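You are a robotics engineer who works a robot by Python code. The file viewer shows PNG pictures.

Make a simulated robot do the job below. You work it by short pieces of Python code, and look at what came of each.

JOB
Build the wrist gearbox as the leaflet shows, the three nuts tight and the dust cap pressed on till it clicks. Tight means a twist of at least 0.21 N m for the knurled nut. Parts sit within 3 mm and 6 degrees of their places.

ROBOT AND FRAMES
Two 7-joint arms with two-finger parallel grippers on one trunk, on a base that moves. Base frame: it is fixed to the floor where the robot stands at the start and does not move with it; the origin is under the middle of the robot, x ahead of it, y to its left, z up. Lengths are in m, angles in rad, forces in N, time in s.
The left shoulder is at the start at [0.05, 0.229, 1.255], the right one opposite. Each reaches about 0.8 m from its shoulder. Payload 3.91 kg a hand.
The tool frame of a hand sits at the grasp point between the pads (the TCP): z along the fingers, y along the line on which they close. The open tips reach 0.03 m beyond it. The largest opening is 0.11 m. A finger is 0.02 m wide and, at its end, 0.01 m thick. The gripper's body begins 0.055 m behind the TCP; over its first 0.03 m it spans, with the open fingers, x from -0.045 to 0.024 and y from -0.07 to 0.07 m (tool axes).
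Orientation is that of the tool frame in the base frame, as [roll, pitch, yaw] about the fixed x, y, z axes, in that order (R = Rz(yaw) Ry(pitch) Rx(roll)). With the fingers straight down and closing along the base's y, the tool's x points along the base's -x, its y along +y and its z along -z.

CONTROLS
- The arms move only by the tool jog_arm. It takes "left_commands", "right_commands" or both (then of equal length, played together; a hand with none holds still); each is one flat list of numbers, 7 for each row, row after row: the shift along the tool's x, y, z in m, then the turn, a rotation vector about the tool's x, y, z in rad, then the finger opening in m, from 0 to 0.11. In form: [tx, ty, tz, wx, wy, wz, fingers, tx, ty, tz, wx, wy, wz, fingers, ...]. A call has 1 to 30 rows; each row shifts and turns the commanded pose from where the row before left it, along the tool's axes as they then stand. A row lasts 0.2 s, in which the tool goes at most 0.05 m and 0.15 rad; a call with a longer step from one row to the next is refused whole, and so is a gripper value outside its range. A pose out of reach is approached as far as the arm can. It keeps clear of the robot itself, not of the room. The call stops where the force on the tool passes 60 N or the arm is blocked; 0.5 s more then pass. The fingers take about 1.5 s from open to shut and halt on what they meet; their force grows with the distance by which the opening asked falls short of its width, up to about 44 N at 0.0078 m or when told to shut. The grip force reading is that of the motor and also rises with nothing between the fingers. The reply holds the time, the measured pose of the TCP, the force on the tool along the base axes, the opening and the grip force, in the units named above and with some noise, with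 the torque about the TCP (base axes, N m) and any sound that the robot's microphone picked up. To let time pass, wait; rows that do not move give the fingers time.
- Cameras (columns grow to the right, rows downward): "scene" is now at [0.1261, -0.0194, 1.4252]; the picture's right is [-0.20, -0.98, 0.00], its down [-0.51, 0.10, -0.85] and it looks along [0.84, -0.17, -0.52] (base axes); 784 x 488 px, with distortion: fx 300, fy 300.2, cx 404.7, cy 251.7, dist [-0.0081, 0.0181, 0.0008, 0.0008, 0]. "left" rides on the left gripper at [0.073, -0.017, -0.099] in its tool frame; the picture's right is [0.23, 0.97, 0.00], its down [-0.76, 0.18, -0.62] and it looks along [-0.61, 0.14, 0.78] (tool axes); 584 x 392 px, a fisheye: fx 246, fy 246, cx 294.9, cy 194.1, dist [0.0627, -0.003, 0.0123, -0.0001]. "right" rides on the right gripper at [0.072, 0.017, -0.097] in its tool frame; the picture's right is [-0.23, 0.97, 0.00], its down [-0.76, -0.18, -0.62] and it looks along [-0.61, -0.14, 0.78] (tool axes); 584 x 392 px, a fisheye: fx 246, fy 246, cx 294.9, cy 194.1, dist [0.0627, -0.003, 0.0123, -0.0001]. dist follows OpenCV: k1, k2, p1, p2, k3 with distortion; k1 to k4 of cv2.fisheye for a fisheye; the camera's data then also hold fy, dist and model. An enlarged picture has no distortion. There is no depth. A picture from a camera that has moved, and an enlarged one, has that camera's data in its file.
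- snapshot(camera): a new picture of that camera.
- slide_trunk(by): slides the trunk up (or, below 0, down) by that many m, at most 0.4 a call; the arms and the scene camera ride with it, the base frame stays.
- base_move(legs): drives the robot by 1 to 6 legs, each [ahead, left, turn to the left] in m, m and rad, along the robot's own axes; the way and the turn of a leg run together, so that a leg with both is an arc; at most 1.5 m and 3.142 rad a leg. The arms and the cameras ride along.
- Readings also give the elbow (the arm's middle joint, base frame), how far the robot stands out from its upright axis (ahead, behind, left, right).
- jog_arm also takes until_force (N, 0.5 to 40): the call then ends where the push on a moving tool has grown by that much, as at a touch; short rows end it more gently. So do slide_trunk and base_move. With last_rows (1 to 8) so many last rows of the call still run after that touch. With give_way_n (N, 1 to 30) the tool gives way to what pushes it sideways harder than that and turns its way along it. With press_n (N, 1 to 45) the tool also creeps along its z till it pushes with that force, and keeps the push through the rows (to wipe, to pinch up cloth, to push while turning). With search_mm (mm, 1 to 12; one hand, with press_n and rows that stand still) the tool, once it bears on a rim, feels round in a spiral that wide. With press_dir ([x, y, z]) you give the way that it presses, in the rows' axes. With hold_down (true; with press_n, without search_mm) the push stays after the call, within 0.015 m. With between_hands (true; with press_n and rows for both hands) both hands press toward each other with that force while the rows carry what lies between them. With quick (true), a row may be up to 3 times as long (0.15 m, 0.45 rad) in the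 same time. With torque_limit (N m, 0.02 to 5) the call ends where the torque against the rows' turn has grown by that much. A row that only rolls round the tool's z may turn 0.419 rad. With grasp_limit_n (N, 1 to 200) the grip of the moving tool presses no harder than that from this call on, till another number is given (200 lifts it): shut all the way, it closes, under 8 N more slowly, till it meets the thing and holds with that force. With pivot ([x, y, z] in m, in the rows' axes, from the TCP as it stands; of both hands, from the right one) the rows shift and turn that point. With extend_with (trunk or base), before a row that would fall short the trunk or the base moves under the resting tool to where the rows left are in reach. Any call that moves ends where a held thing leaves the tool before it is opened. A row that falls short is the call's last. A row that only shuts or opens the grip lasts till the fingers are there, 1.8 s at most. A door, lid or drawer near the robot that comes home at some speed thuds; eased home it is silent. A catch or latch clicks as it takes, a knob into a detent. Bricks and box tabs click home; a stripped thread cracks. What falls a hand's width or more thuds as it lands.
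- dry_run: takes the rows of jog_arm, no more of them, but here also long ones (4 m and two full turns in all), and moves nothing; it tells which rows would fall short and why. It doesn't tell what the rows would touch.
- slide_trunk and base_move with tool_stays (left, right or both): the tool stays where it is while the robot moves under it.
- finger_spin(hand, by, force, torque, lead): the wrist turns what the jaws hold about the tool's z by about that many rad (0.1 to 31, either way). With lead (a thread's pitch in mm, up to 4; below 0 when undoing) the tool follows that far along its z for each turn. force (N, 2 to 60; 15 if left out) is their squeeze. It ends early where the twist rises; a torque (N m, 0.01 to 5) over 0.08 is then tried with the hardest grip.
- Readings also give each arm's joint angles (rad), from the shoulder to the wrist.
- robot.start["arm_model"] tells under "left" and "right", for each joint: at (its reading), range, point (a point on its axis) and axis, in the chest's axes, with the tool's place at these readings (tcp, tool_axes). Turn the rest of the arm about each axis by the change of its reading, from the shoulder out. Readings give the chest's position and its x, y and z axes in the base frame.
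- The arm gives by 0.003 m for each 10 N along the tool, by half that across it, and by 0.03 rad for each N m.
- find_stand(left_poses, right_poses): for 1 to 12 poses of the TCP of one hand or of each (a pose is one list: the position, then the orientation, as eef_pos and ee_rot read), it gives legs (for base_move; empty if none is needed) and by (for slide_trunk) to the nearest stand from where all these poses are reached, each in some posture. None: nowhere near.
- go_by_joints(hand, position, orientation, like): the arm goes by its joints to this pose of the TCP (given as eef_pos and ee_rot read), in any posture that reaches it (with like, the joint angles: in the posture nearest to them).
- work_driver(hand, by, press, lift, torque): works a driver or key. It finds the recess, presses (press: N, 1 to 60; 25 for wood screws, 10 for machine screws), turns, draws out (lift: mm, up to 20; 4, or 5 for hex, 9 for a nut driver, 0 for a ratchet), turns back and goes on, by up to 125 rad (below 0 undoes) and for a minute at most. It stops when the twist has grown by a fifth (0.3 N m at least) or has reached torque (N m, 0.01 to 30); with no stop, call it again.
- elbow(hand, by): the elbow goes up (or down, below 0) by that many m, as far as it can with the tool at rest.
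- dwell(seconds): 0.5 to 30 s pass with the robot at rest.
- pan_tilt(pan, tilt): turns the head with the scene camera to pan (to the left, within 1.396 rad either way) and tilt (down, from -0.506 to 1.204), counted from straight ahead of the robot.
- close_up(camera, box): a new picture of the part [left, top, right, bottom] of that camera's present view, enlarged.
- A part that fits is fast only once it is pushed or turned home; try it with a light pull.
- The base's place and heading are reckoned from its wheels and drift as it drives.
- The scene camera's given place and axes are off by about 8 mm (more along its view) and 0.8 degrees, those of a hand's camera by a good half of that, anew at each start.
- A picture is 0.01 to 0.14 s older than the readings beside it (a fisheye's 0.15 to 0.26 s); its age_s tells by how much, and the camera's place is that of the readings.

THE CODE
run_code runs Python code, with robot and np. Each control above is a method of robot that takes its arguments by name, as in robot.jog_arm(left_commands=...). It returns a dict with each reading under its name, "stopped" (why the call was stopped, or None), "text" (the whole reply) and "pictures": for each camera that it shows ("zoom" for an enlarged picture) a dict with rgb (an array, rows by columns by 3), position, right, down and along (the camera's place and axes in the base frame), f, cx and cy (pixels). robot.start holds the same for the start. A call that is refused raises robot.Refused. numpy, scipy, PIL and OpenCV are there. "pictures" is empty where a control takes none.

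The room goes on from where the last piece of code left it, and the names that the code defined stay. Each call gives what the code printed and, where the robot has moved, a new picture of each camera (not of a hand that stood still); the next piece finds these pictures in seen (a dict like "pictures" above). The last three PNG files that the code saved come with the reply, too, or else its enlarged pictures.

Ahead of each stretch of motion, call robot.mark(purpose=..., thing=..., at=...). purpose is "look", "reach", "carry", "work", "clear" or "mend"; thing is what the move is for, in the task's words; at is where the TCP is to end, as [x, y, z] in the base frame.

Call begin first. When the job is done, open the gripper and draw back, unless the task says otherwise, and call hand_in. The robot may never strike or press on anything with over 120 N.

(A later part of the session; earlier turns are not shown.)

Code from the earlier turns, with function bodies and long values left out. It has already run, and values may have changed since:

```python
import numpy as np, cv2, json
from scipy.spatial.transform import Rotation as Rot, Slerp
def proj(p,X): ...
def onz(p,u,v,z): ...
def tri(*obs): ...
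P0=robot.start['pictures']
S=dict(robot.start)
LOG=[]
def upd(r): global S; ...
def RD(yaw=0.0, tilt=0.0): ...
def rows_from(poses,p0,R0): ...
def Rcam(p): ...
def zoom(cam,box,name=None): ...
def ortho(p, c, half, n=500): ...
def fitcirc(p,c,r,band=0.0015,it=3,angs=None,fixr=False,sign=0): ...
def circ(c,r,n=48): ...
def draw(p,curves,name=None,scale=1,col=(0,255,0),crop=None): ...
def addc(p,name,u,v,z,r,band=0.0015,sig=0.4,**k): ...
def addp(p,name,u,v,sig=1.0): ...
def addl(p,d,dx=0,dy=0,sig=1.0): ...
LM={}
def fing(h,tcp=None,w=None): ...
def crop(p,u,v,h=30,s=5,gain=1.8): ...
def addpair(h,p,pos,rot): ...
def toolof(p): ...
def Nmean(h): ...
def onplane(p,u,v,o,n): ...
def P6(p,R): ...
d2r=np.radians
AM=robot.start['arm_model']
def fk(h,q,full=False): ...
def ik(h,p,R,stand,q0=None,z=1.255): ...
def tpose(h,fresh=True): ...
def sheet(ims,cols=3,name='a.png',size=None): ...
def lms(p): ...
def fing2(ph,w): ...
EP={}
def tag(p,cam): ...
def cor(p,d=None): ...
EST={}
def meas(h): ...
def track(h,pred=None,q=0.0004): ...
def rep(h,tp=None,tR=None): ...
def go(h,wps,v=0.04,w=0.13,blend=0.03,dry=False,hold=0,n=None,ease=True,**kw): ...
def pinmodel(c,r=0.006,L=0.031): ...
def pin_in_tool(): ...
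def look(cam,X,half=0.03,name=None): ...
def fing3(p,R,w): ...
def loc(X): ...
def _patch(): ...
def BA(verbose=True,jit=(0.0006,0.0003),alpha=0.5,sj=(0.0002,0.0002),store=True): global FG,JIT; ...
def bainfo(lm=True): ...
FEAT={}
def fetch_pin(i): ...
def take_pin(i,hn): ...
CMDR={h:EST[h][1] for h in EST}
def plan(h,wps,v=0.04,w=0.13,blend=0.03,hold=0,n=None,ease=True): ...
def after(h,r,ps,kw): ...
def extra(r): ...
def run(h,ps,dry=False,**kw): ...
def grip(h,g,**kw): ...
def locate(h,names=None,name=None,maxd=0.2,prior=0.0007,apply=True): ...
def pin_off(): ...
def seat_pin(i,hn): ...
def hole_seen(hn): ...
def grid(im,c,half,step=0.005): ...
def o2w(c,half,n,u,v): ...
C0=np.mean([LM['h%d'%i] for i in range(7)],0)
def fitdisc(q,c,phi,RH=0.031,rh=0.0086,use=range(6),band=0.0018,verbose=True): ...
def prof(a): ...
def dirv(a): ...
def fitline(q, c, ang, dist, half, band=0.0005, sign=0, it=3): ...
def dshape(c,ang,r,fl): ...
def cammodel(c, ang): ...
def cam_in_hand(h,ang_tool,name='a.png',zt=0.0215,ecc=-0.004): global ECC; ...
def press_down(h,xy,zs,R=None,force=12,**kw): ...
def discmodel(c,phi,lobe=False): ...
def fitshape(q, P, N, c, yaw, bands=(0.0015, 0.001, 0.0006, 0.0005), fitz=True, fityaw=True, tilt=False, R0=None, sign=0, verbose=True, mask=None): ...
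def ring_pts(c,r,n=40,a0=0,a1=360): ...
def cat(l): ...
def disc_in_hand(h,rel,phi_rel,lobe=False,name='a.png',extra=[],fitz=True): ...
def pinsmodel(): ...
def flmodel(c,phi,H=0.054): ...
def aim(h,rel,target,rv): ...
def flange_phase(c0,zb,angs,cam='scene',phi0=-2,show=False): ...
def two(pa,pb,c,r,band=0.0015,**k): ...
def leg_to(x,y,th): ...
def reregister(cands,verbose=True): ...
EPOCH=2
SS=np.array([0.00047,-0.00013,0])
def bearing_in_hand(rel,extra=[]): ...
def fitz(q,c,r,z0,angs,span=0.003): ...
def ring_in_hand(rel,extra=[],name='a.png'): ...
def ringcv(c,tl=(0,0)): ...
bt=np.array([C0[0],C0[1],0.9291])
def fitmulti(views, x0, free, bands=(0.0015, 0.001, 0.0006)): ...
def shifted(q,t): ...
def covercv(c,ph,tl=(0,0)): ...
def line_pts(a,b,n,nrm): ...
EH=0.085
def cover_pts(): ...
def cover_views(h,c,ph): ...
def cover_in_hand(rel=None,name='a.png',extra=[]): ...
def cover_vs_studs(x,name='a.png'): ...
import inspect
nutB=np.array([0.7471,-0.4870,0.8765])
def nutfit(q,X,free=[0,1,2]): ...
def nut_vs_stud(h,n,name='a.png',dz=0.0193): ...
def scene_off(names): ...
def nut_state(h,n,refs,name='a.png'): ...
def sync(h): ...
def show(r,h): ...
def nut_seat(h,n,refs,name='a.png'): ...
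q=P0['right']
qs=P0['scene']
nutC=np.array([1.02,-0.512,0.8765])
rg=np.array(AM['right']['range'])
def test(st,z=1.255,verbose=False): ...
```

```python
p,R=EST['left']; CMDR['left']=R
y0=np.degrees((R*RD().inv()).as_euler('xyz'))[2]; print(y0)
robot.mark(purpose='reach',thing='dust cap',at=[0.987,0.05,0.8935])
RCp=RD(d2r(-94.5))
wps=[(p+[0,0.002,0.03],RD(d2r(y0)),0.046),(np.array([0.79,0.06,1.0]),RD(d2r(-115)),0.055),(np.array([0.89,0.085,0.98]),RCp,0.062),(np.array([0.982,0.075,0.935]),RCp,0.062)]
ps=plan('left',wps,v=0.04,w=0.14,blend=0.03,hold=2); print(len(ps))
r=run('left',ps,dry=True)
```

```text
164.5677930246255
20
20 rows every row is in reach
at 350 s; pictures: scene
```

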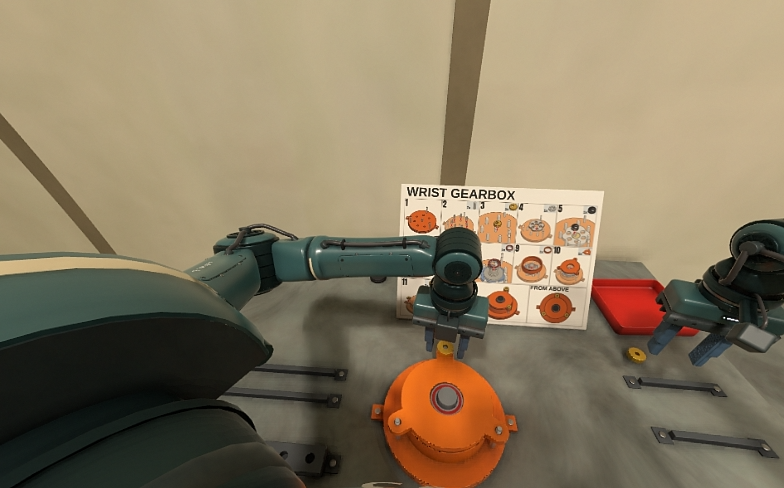

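```python
print(np.array([np.r_[a,np.degrees((b*RD().inv()).as_euler('xyz'))[2]] for a,b,c_ in ps]).round(3))
r=run('left',ps)
vc=look('left',[0.987,0.0475,0.868],0.035); vs=look('scene',[0.987,0.0475,0.868],0.035)
sheet([vc['rgb'],vs['rgb'],look('scene',[0.97,0.03,1.0],0.2)['rgb']],2)
```

```text
[[   0.716   -0.092    0.98   164.568]
 [   0.719   -0.084    0.995  167.915]
 [   0.726   -0.07     0.995  175.73 ]
 [   0.734   -0.055    0.996 -176.456]
 [   0.741   -0.04     0.996 -168.642]
 [   0.748   -0.026    0.997 -160.828]
 [   0.755   -0.011    0.997 -153.013]
 [   0.762    0.003    0.998 -145.199]
 [   0.769    0.018    0.998 -137.385]
 [   0.777    0.033    0.999 -129.571]
 [   0.784    0.047    1.    -121.756]
 [   0.799    0.061    0.998 -113.97 ]
 [   0.832    0.071    0.992 -106.362]
 [   0.869    0.08     0.984  -98.754]
 [   0.905    0.083    0.972  -94.5  ]
 [   0.94     0.08     0.955  -94.5  ]
 [   0.968    0.077    0.942  -94.5  ]
 [   0.982    0.075    0.935  -94.5  ]
 [   0.982    0.075    0.935  -94.5  ]
 [   0.982    0.075    0.935  -94.5  ]]
left t=353.9 est [0.9819 0.0751 0.936 ] rot [  0.13  -0.03 -94.55] F [-0.8, -0.7, -0.1] T [-0.03, -0.02, 0.0] w 0.062 gf 0.1
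    cam-aim [-0.4  0.6  1.8] read-aim [ 0.2 -0.2  1.3] rot mrad [ 1.  -1.7 -0.9] q [ 0.94  0.92 -0.89  1.11  1.18 -1.54 -0.96]
at 354 s; pictures: scene, left, a.png
```

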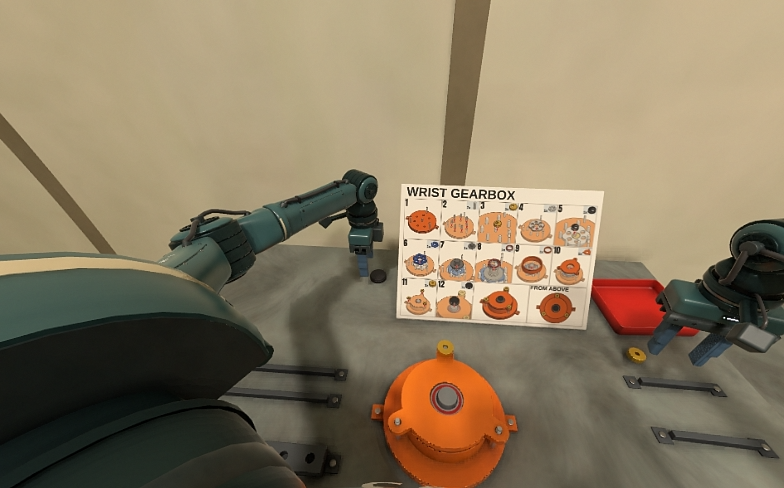

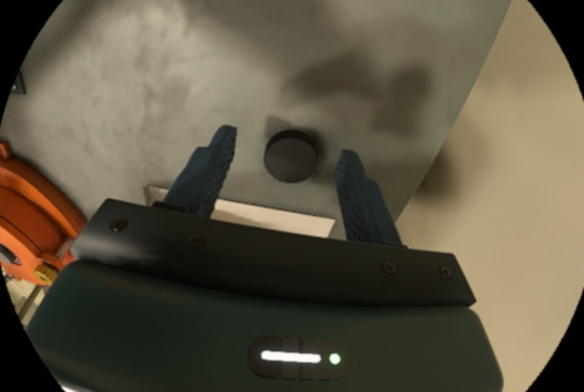

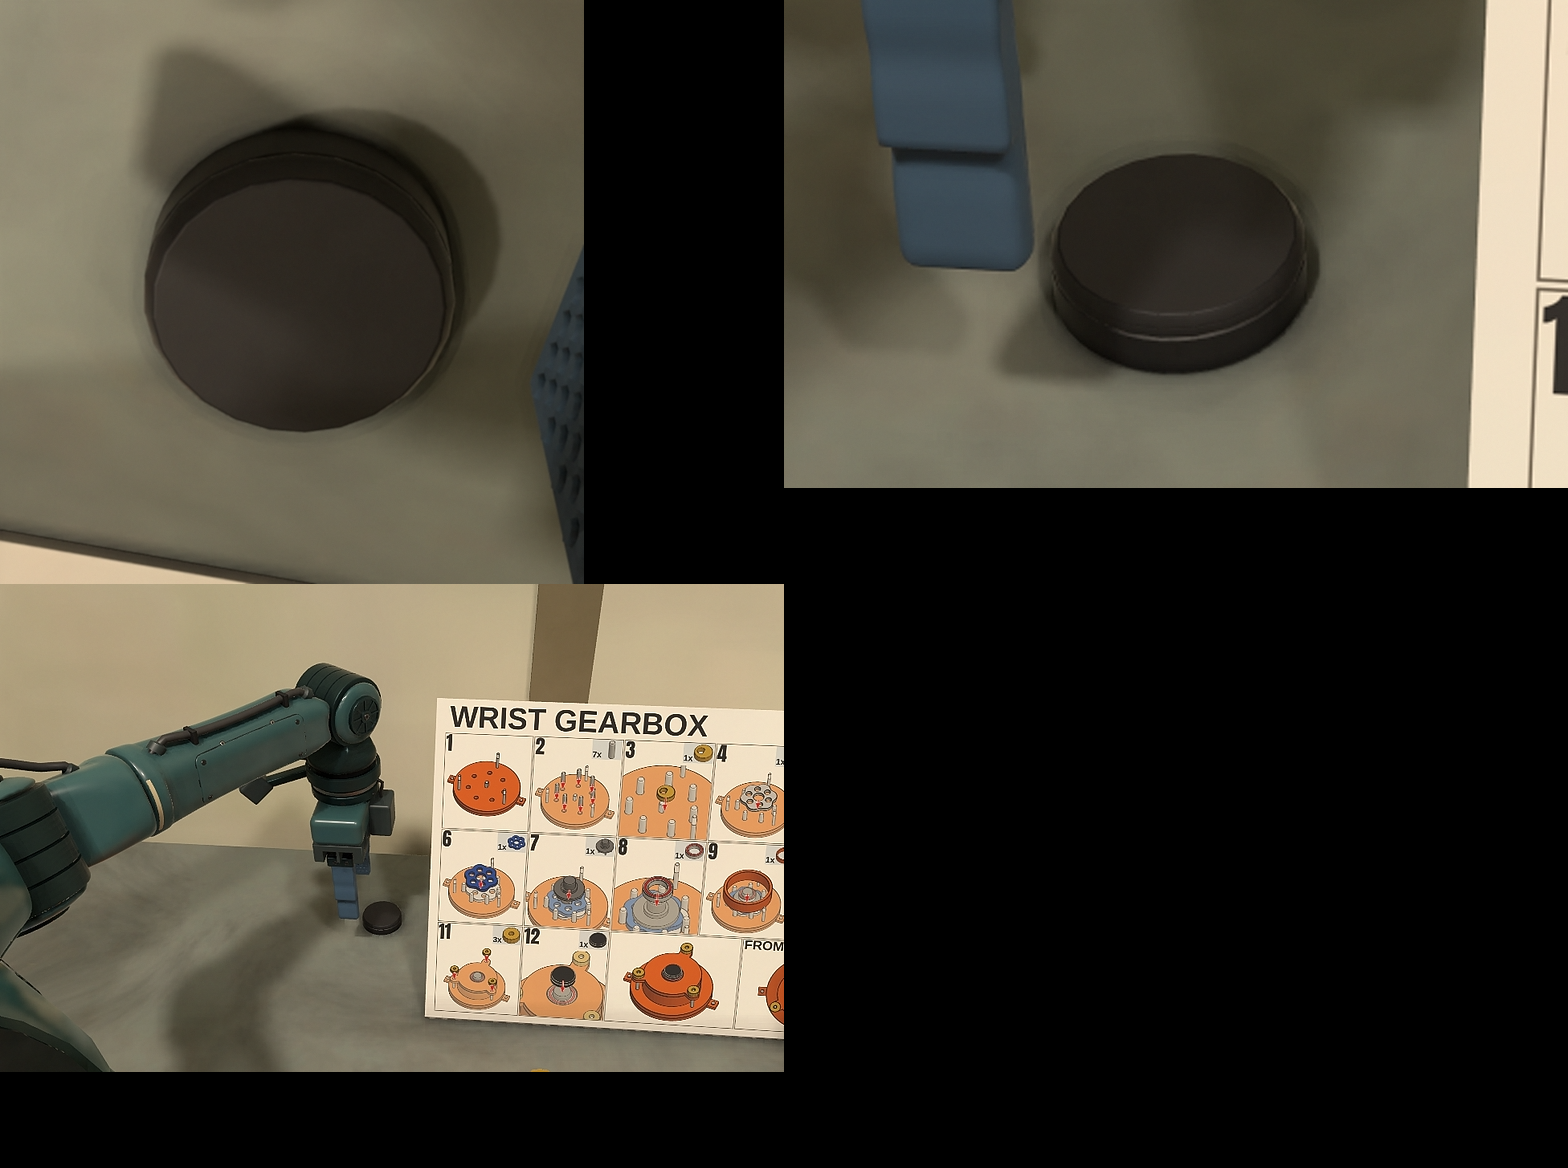

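```python
def bright(q,g=2.5):
    q=dict(q); q['rgb']=np.clip(q['rgb'].astype(float)*g,0,255).astype(np.uint8); return q
a=bright(cor(vc)); b=bright(shifted(cor(vs),-SS))
X,e=tri((a,298,305),(b,1176-784,234)); print(X,e)
for it in range(2):
    obs=[]
    for q in(a,b):
        c,r_,e,E=fitcirc(q,X,0.0203,band=0.0012); print(c,r_,e); obs.append((q,*proj(q,c)[0]))
    X,e=tri(*obs); print('top',X,e)
capT=X
cv=[circ(X,0.0203),circ(X-[0,0,0.001],0.021),circ(X-[0,0,0.0045],0.022),circ([*X[:2],0.8603],0.022)]
sheet([draw(q,cv) for q in(a,b)]+[a['rgb'],b['rgb']],2)
ql=cor(tag(robot.snapshot(camera='left')['pictures']['left'],'left')); print('leaflet foot',onz(ql,145,186,0.8605),onz(ql,335,219,0.8605))
```

```text
[0.9875 0.048  0.8699] [0. 0.]
[0.9876 0.0465 0.8699] 0.020665302680612042 7.211273266847715e-05
[0.9882 0.0479 0.8699] 0.0203747022069128 0.00011854842700282503
top [0.9874 0.0475 0.871 ] [0.0003 0.0003]
[0.9876 0.0472 0.871 ] 0.02053028854861723 6.905060547840458e-05
[0.987  0.0477 0.871 ] 0.020331689440569317 0.00012005981726944531
top [0.9874 0.0475 0.871 ] [0.0003 0.0003]
leaflet foot [ 0.8485 -0.0037  0.8605] [ 1.0408 -0.0179  0.8605]
at 354 s; pictures: a.png
```

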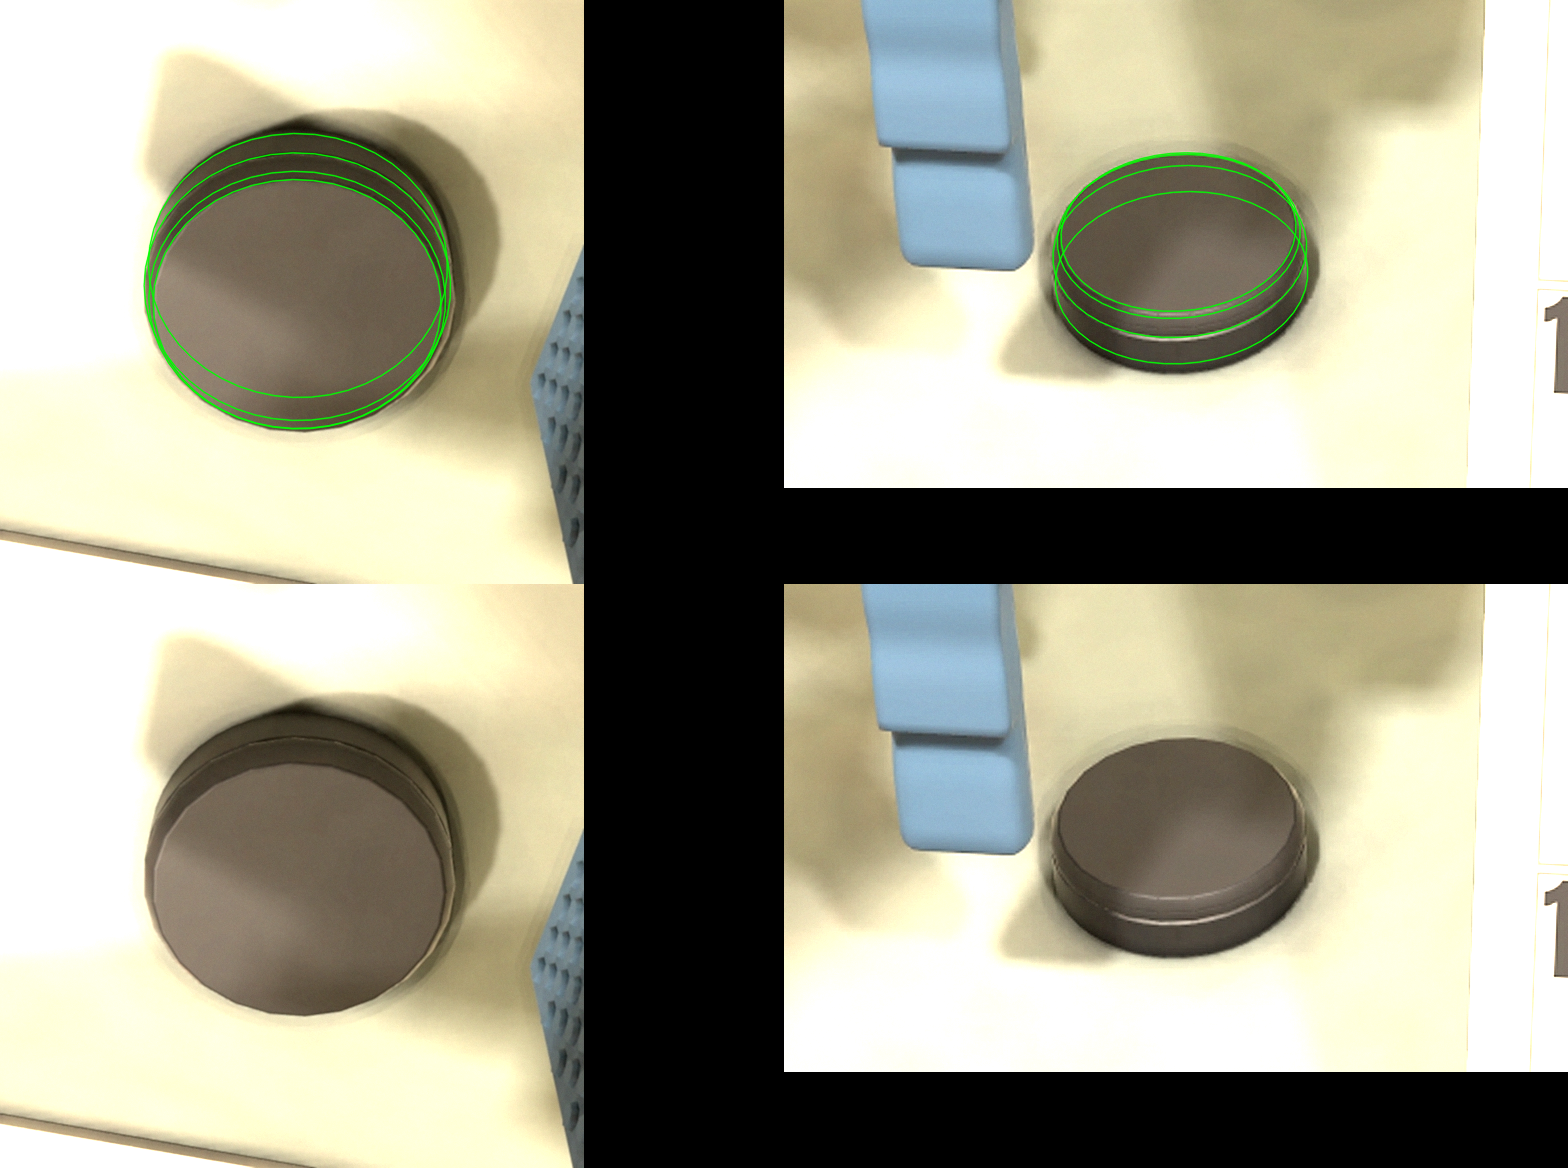

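```python
g=np.array([0.9877,0.0487,0.8918])
r=go('left',[(np.array([g[0],g[1]+0.004,0.912]),None,0.058),(g,None,0.056)],v=0.02,blend=0.01)
r=grip('left',0.032)
p,R=EST['left']
def capfit(h,X,free=[0,1]):
    q=bright(cor(look(h,X,0.034)),2.0); x=fitmulti([(q,*ring_pts([0,0,0],0.0205,72))],[*X,0,0,0],free,bands=(0.002,0.0012,0.0007)); return x,q
x,q=capfit('left',capT); relCap=R.inv().apply(x[:3]-p); print('cap top in tool',relCap*1000)
sheet([draw(q,[circ(x[:3],0.0205)]),look('scene',capT,0.04)['rgb'],look('scene',[0.97,0.03,1.0],0.2)['rgb']],2)
```

```text
left t=355.6 est [0.9874 0.0486 0.8915] rot [  0.07   0.04 -94.54] F [-0.5, 0.5, 0.6] T [-0.02, 0.0, -0.02] w 0.0561 gf 0.0
    cam-aim [-1.5 -0.5 -0.4] read-aim [ 0.2 -0.2 -1.1] rot mrad [ 1.2 -0.4 -0.7] q [ 0.94  0.79 -0.92  0.94  1.12 -1.45 -1.  ]
left t=356.1 est [0.9873 0.0485 0.8913] rot [  0.07   0.04 -94.55] F [0.6, -0.3, -0.4] T [0.02, 0.01, -0.01] w 0.0425 gf 44.0
    cam-aim [-1.2 -0.4 -0.3] read-aim [ 0.5 -0.2 -0.9] rot mrad [ 1.3 -0.3 -0.8] q [ 0.94  0.79 -0.92  0.94  1.12 -1.45 -1.  ]
  multi [0.9874 0.0465 0.871 ] rot deg [0. 0. 0.] med 0.232 n 72
cap top in tool [-2.0019  0.1935 20.2974]
at 356 s; pictures: scene, left, a.png
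```

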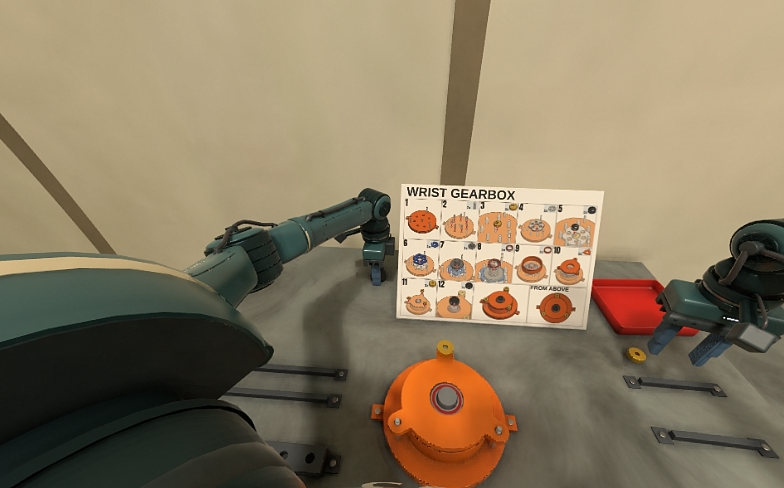

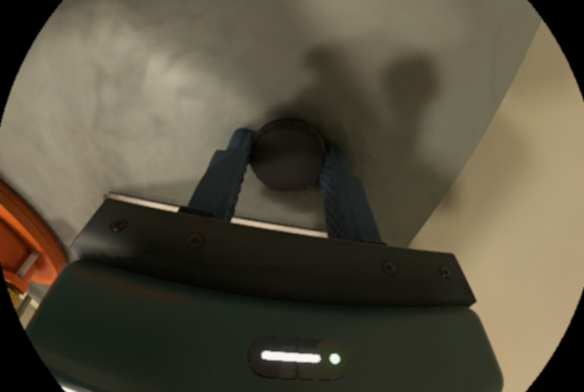

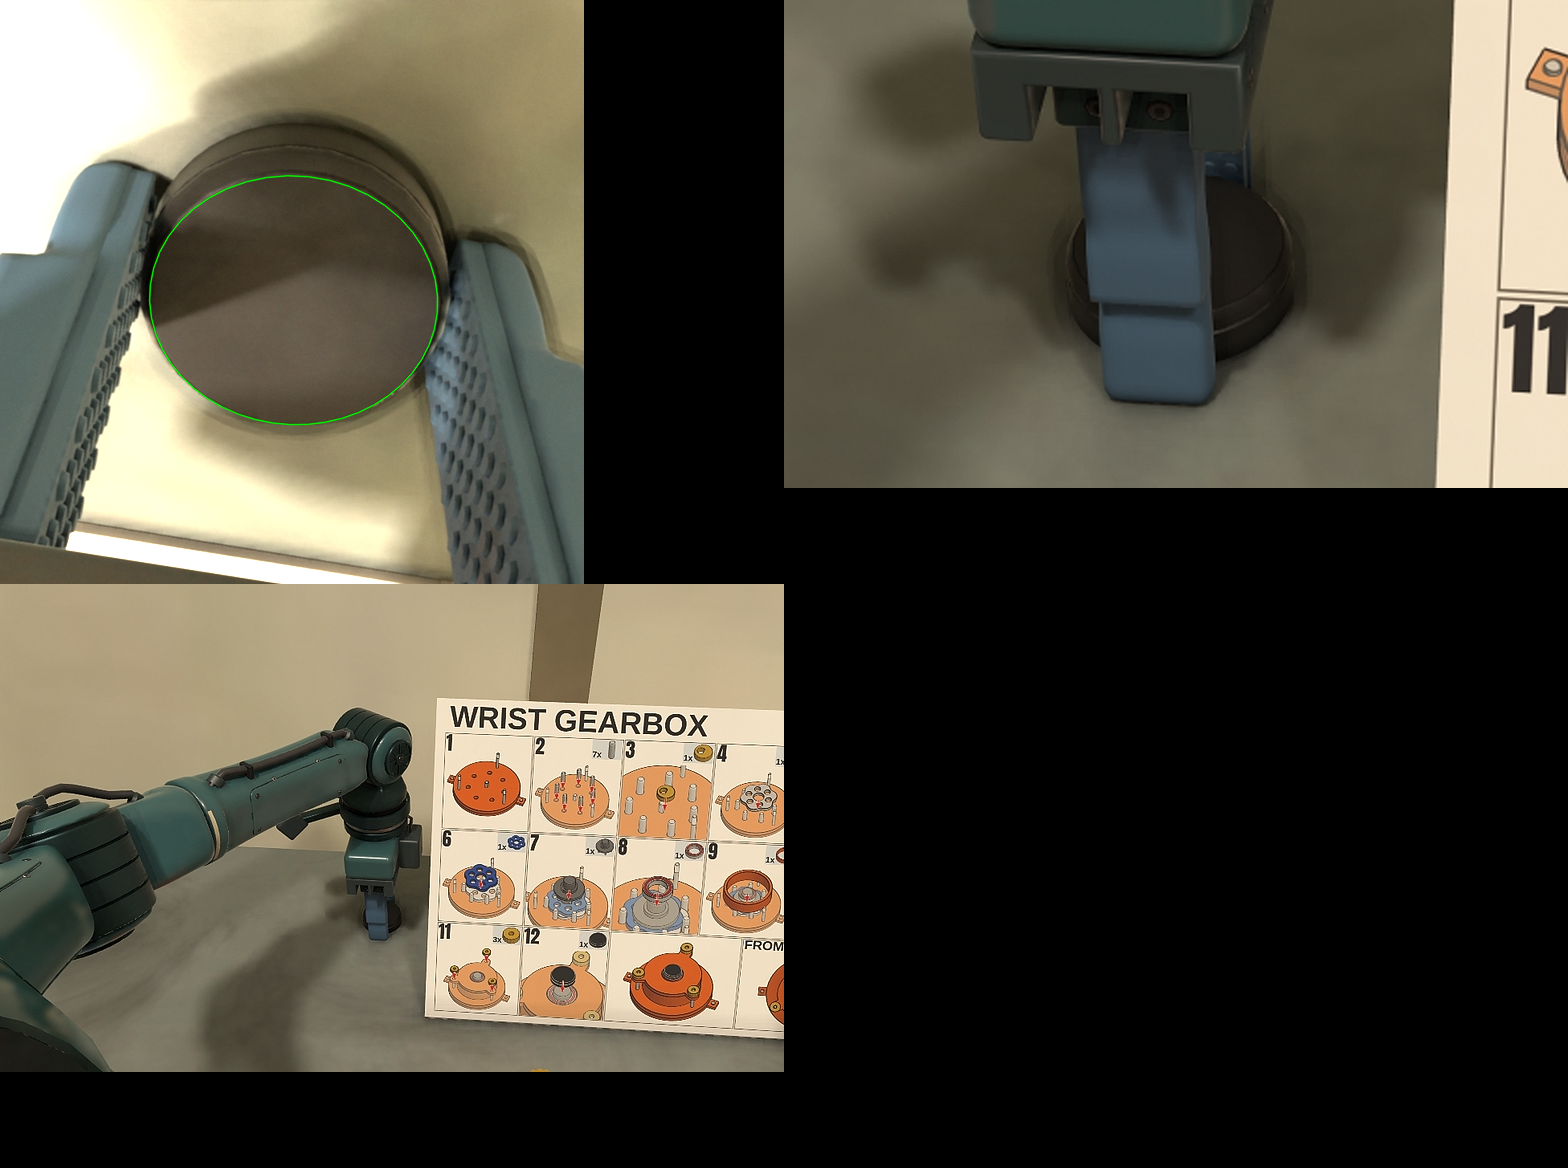

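```python
def both(pl,pr,dry=False,**kw):
    n=max(len(pl),len(pr)); pl=pl+[pl[-1]]*(n-len(pl)); pr=pr+[pr[-1]]*(n-len(pr))
    a=rows_from(pl,EST['left'][0],CMDR['left']); b=rows_from(pr,EST['right'][0],CMDR['right'])
    if dry: print(n,robot.dry_run(left_commands=a,right_commands=b)['text']); return
    r=upd(robot.jog_arm(left_commands=a,right_commands=b,**kw)); extra(r); after('left',r,pl,kw); after('right',r,pr,kw); return r
p,R=EST['left']; sync('right')
pl=plan('left',[(p+[-0.002,0.012,0.035],None,None),(np.array([0.86,0.075,1.0]),None,None),(np.array([0.76,-0.02,1.03]),None,None)],v=0.04,blend=0.03,hold=2)
pr=plan('right',[(np.array([0.728,-0.478,1.0]),None,0.046)],n=len(pl)-2,hold=2)
both(pl,pr,dry=True)
robot.mark(purpose='carry',thing='dust cap',at=[0.76,-0.02,1.03])
r=both(pl,pr)
p,R=EST['left']; x,q=capfit('left',p+R.apply(relCap)); print('cap top in tool',R.inv().apply(x[:3]-p)*1000)
sheet([draw(q,[circ(x[:3],0.0205)]),look('scene',x[:3],0.05)['rgb']],2)
```

```text
13 every row is in reach
left t=358.8 est [ 0.7596 -0.0202  1.0292] rot [  0.09   0.15 -94.59] F [0.0, 0.7, -0.1] T [-0.01, -0.01, 0.0] w 0.0425 gf 43.5
    cam-aim [-2.  -0.1 -1. ] read-aim [ 0.6 -0.9 -2.1] rot mrad [ 2.7  0.5 -1.5] q [ 0.9   0.99 -0.87  2.07  1.31 -1.83 -0.11]
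right t=358.8 est [ 0.7285 -0.4781  1.0007] rot [  0.05  -0.03 -19.96] F [-0.2, -0.1, 0.6] T [-0.03, 0.0, 0.04] w 0.0454 gf 0.1
    cam-aim [ 1.8 -0.2  1.8] read-aim [ 0.1 -0.1  1. ] rot mrad [4.1 1.7 1.7] q [ 1.44  0.14 -1.48  0.62 -1.7   1.51 -2.93]
  multi [ 0.7598 -0.0221  1.0089] rot deg [0. 0. 0.] med 0.14 n 72
cap top in tool [-1.9385  0.2757 20.2975]
at 359 s; pictures: scene, right, left, a.png
```

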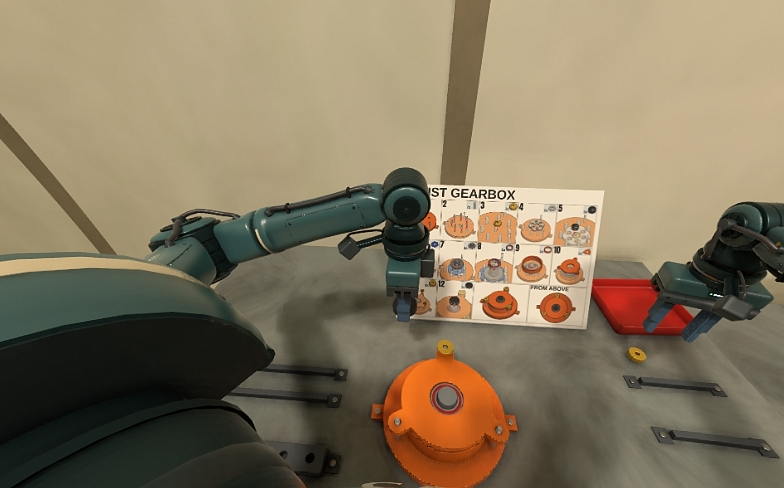

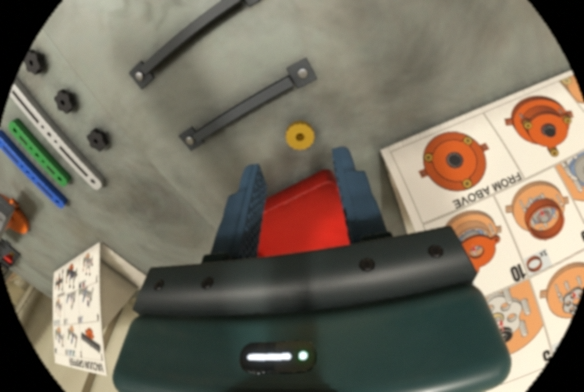

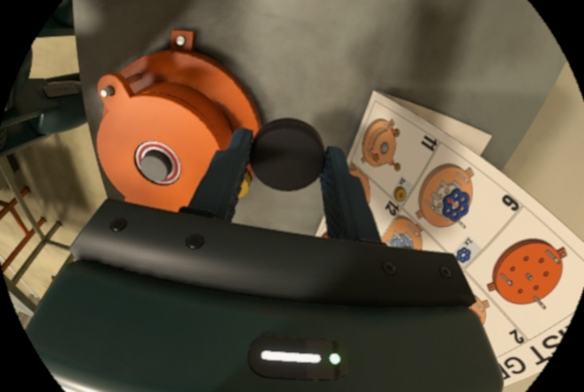

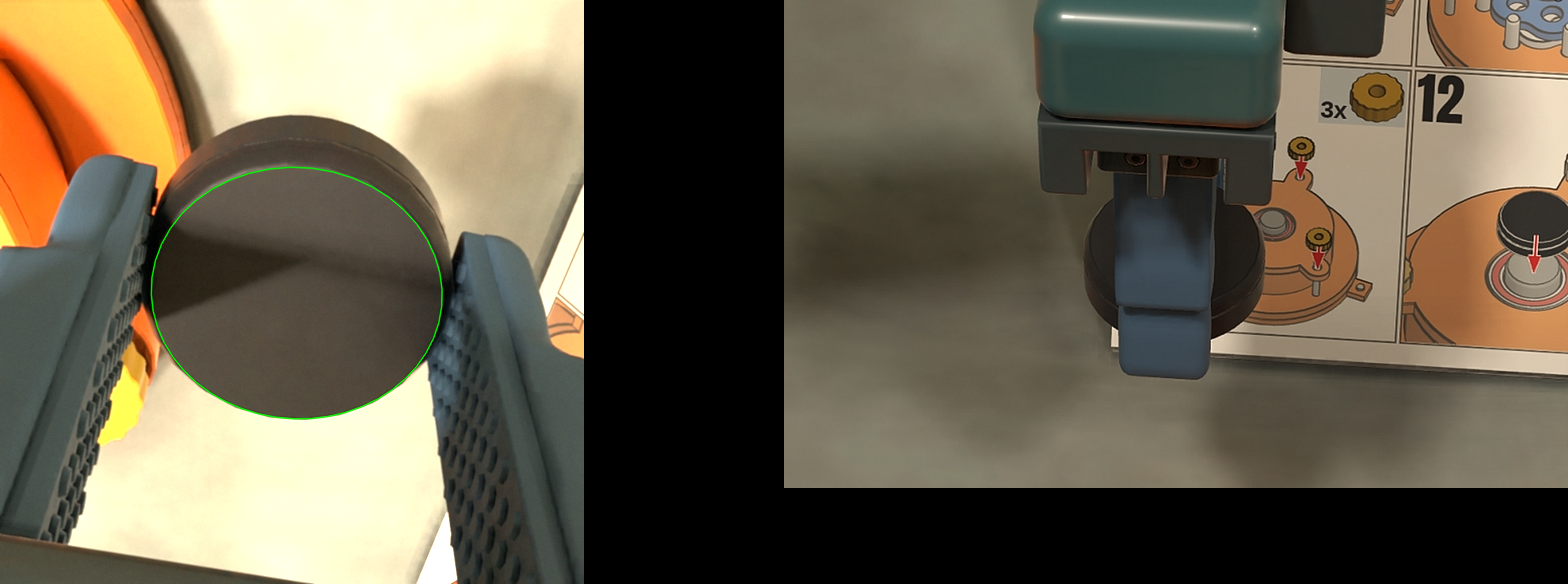

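```python
z=zoom('left',[0,0,150,220]); q=bright(cor(z),2.5)
x0,y0,t0=S['robot x, y, heading']
cv=[circ([x0,y0,0.0],0.295),circ([x0,y0,0.25],0.295),circ([x0,y0,0.86],0.15),np.array([[x0,y0,z_] for z_ in np.linspace(0,1.1,20)])]
sheet([draw(q,cv),q['rgb']],2)
f=robot.find_stand(right_poses=[P6(np.array(p_),RD(d2r(yw))) for p_,yw in[([0.747,-0.487,0.896],20),([0.5823,-0.1574,0.965],20),([0.5938,-0.01,0.965],20),([1.02,-0.512,0.896],90)]],left_poses=[P6(np.array([0.6305,-0.0871,0.96]),RD(d2r(-13)))]); print(f['text'])
print(leg_to(0.258,-0.31,0.80))
```

```text
legs: None
by: None
[-0.06576145343631906, -0.3282210814175488, 1.417]
at 359 s; pictures: scene, a.png
```

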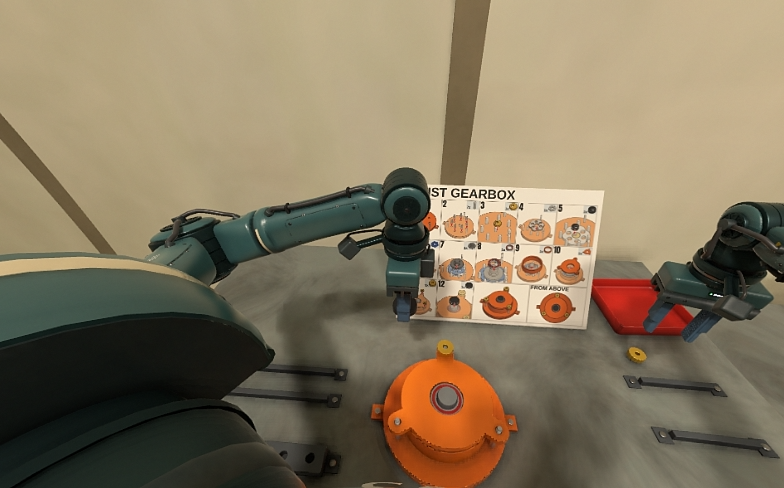

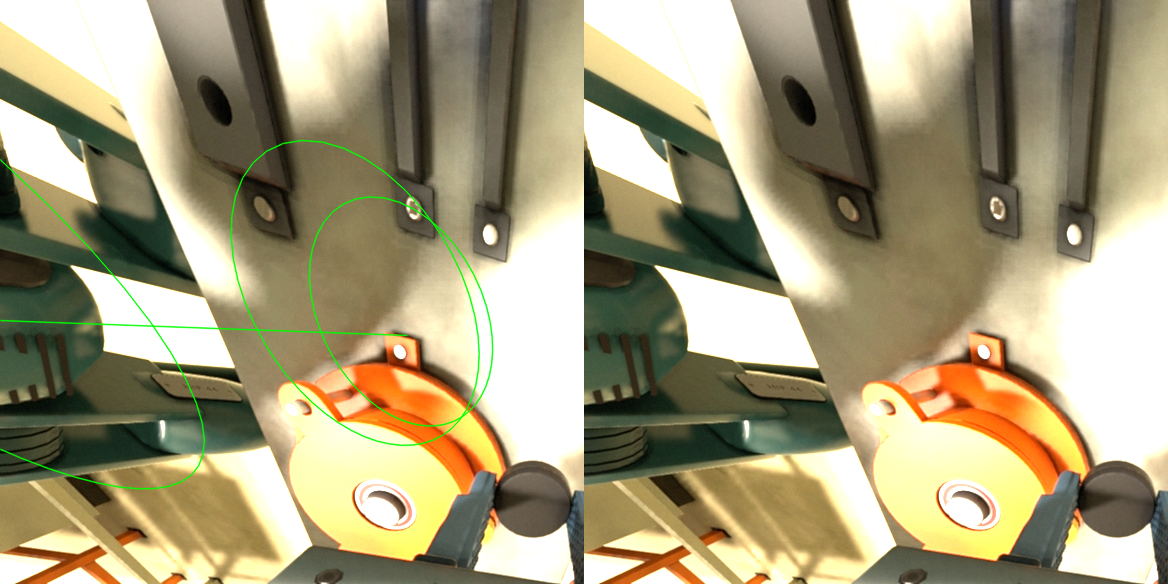

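```python
PR=dict(B=([0.747,-0.487,0.896],20),R=([0.5823,-0.1574,0.965],20),L=([0.5938,-0.01,0.965],20),C=([1.02,-0.512,0.896],90))
def fs(names,hub=False):
    kw=dict(right_poses=[P6(np.array(PR[n][0]),RD(d2r(PR[n][1]))) for n in names])
    if hub: kw['left_poses']=[P6(np.array([0.6305,-0.0871,0.96]),RD(d2r(-13)))]
    f=robot.find_stand(**kw); x,y,t=S['robot x, y, heading']
    if f['legs'] is None: print(names,hub,None); return
    for l in f['legs']:
        d=l[2]; s=np.sinc(d/2/np.pi); v=Rot.from_euler('z',t+d/2).apply([l[0]*s,l[1]*s,0]); x+=v[0]; y+=v[1]; t+=d
    print(names,hub,f['legs'],f['by'],np.round([x,y,t],3))
for a in[('BRLC',False),('C',False),('C',True),('CL',False),('CR',False),('BC',False),('BRL',True),('CL',True),('CR',True)]: fs(*a)
```

```text
BRLC False [[0.15, -0.3, 0.0], [0.0, 0.0, 1.571]] -0.1 [ 0.239 -0.336  0.954]
C False [[0.15, -0.3, 0.0], [0.0, 0.0, 1.571]] -0.1 [ 0.239 -0.336  0.954]
C True None
CL False [[0.15, -0.3, 0.0], [0.0, 0.0, 1.571]] -0.1 [ 0.239 -0.336  0.954]
CR False [[0.15, -0.3, 0.0], [0.0, 0.0, 1.571]] -0.1 [ 0.239 -0.336  0.954]
BC False [[0.15, -0.3, 0.0], [0.0, 0.0, 1.571]] -0.1 [ 0.239 -0.336  0.954]
BRL True [[0.075, 0.0, 0.0], [0.0, 0.0, 0.524]] 0.0 [ 0.352 -0.048 -0.093]
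CL True None
CR True None
at 359 s; pictures: scene
```

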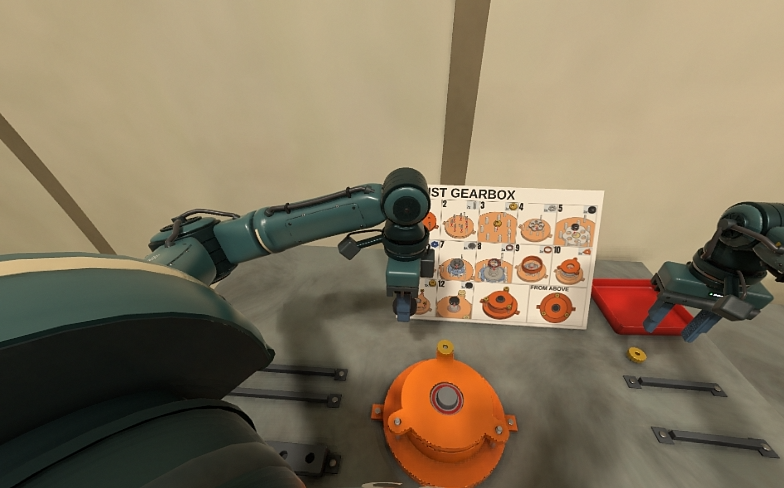

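```python
robot.mark(purpose='reach',thing='knurled nut',at=[0.747,-0.487,0.896])
leg=leg_to(0.258,-0.312,0.82)
r=upd(robot.base_move(legs=[leg],tool_stays='right')); extra(r)
print(S['robot x, y, heading'],S['stands out'],S['clock'],S['chest position'])
EP[EPOCH]=np.zeros(6); EPOCH+=1
for h in('left','right'):
    sync(h); rep(h); print(S[h+'_joint angles'],S[h+'_elbow'])
```

```text
>> None | cut short: leg 1
[0.2548, -0.3113, 0.828] [0.453, 0.295, 0.552, 0.564] 370.9 [0.2571, -0.3111, 1.2521]
left t=370.9 est [0.3343 0.1535 1.0296] rot [  0.01   0.07 -12.13] F [0.2, -0.2, 0.0] T [0.02, -0.02, -0.01] w 0.0425 gf 44.1
[0.895, 0.99, -0.876, 2.07, 1.306, -1.827, -0.11] [0.0398, 0.1638, 1.1459]
right t=370.9 est [ 0.7282 -0.4758  1.0015] rot [  0.17  -0.43 -19.64] F [-0.4, 0.2, 0.2] T [-0.03, 0.01, 0.0] w 0.0454 gf 0.1
[1.187, 2.079, -1.573, 2.323, -1.676, 1.194, -1.716] [0.5785, -0.7104, 1.3029]
at 371 s; pictures: scene, left
```

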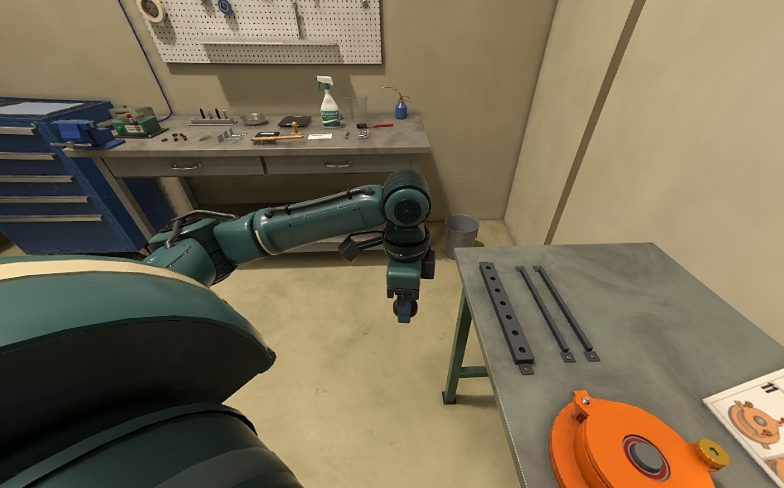

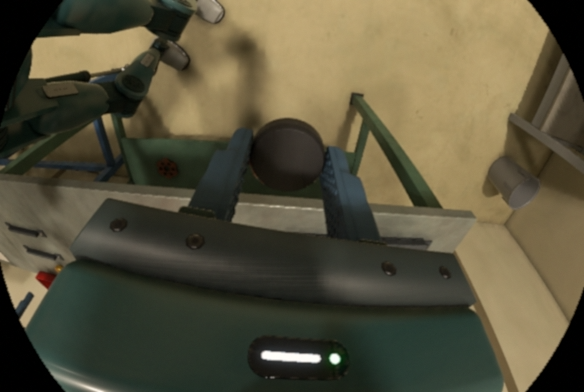

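```python
robot.mark(purpose='look',thing='knurled nuts',at=[0.728,-0.476,1.0])
r=upd(robot.pan_tilt(pan=-0.66,tilt=0.70)); extra(r)
for h in('left','right'): sync(h)
vs=[look('scene',LM['studL'],0.03),look('scene',LM['studR'],0.03),look('scene',nutC,0.08),look('right',nutB,0.03)]
print([v is not None for v in vs]); sheet([v['rgb'] for v in vs if v is not None],2)
```

```text
[True, True, True, True]
at 373 s; pictures: scene, a.png
```

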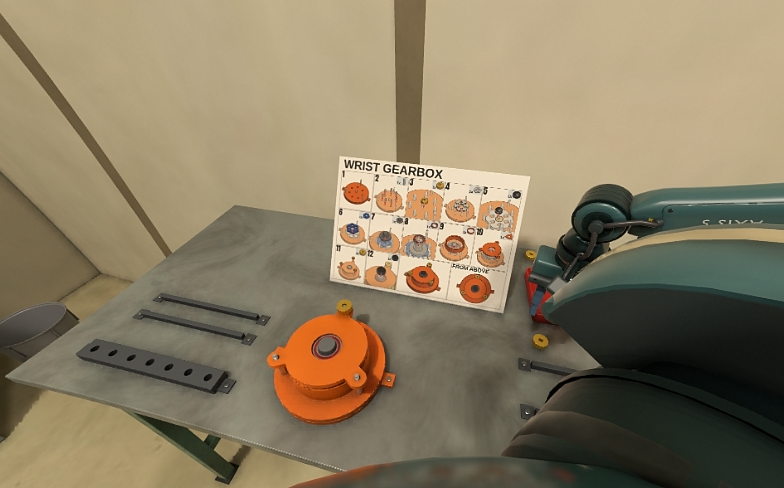

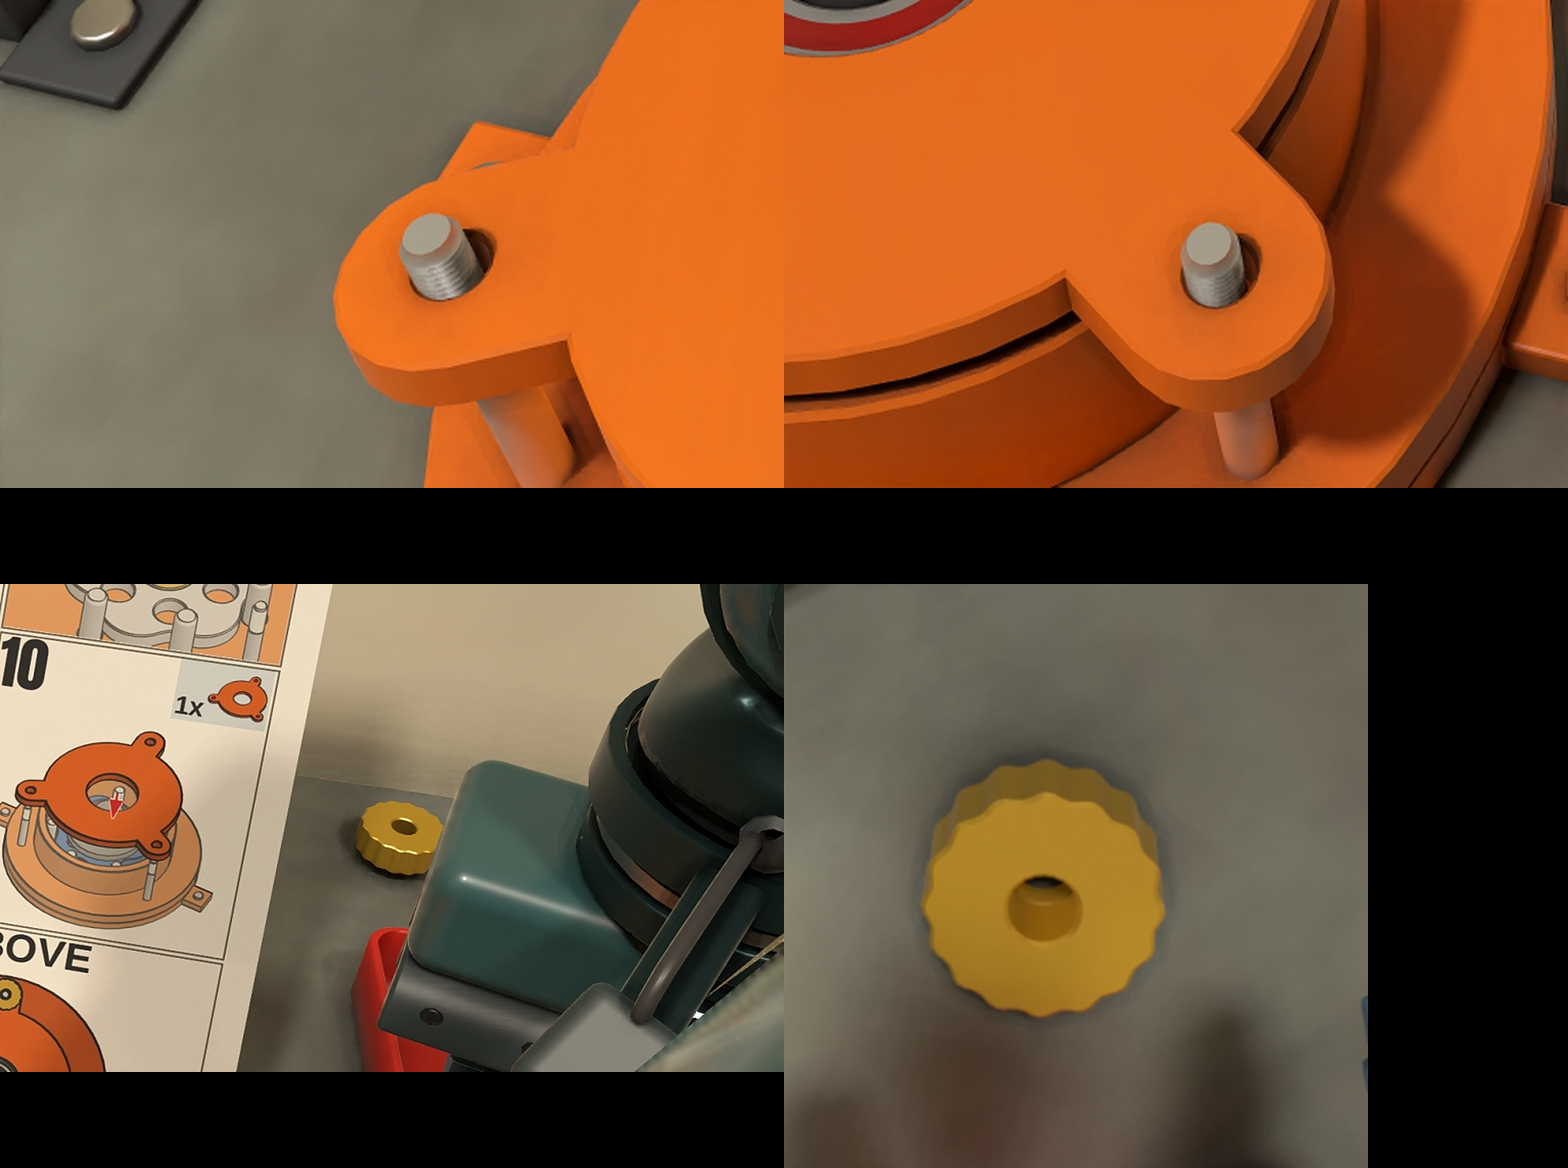

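```python
def stud_fit(cam,n,rng=3):
    q=cor(look(cam,LM[n],0.012)); best=None
    for off in [(a*1.3e-3,b*1.3e-3) for a in range(-rng,rng+1) for b in range(-rng,rng+1)]:
        cs,rr,e,E=fitcirc(q,LM[n]+[*off,0],0.003,band=0.001,it=4,sign=FEAT[n][2]); sc=e+abs(rr-0.003)*0.3
        if best is None or sc<best[0]: best=(sc,cs,rr,e)
    print('  ',cam,n,(best[1]-LM[n])*1000,round(best[2]*1e3,2),round(best[3]*1e3,3)); return best[1]-LM[n],draw(q,[circ(best[1],best[2])])
o=[stud_fit('scene',n) for n in('studL','studR','studF')]
SS=np.mean([a for a,b in o[:2]],0); print(SS)
ph=-4.6
vsS=[look('scene',[*(C0[:2]+0.082*dirv(ph+a)[:2]),0.929],0.022) for a in(0,120,240)]+[look('scene',bt,0.03),look('scene',[*(C0[:2]+0.072*dirv(200)[:2]),0.92],0.03)]
P,N=cat([ring_pts([0,0,-0.0006],0.0263,60)]+[ring_pts(EH*dirv(a)-[0,0,0.0006],0.015,20,a-70,a+70) for a in(120,240)]+[ring_pts([0,0,-0.0006],0.072,30,a+20,a+100) for a in(0,120,240)])
x=np.r_[C0[:2],0.9305,0,d2r(1.2),d2r(ph)]
xs=fitmulti([(shifted(cor(v),-SS),P,N) for v in vsS],x,[0,1,2,3,4,5],bands=(0.0015,0.001,0.0006))
cv=[Rot.from_rotvec(xs[3:]).apply(a)+xs[:3] for a in covercv(np.array([0,0,-0.0006]),0)]
for a in(0,120,240): print(a,(Rot.from_rotvec(xs[3:]).apply(0.085*dirv(a))+xs[:3]))
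sheet([draw(shifted(cor(v),-SS),cv+[circ(LM[n],0.003) for n in('studF','studL','studR')]+[circ([*LM['studF'][:2],0.9451],0.0048),circ([*C0[:2],0.9185],0.072,120)]) for v in vsS],2)
```

```text
scene studL [ 2.127  -4.1097  0.    ] 2.97 0.014
   scene studR [ 1.2597 -3.8227  0.    ] 2.97 0.015
   scene studF [ 1.3579 -4.8012  0.    ] 2.93 0.041
[ 0.0017 -0.004   0.    ]
  multi [ 0.6307 -0.0882  0.9326] rot deg [-0.01  2.12 -4.87] med 0.078 n 153
0 [ 0.7153 -0.0954  0.9295]
120 [ 0.5946 -0.0113  0.9341]
240 [ 0.5821 -0.1579  0.9343]
at 373 s; pictures: a.png
```

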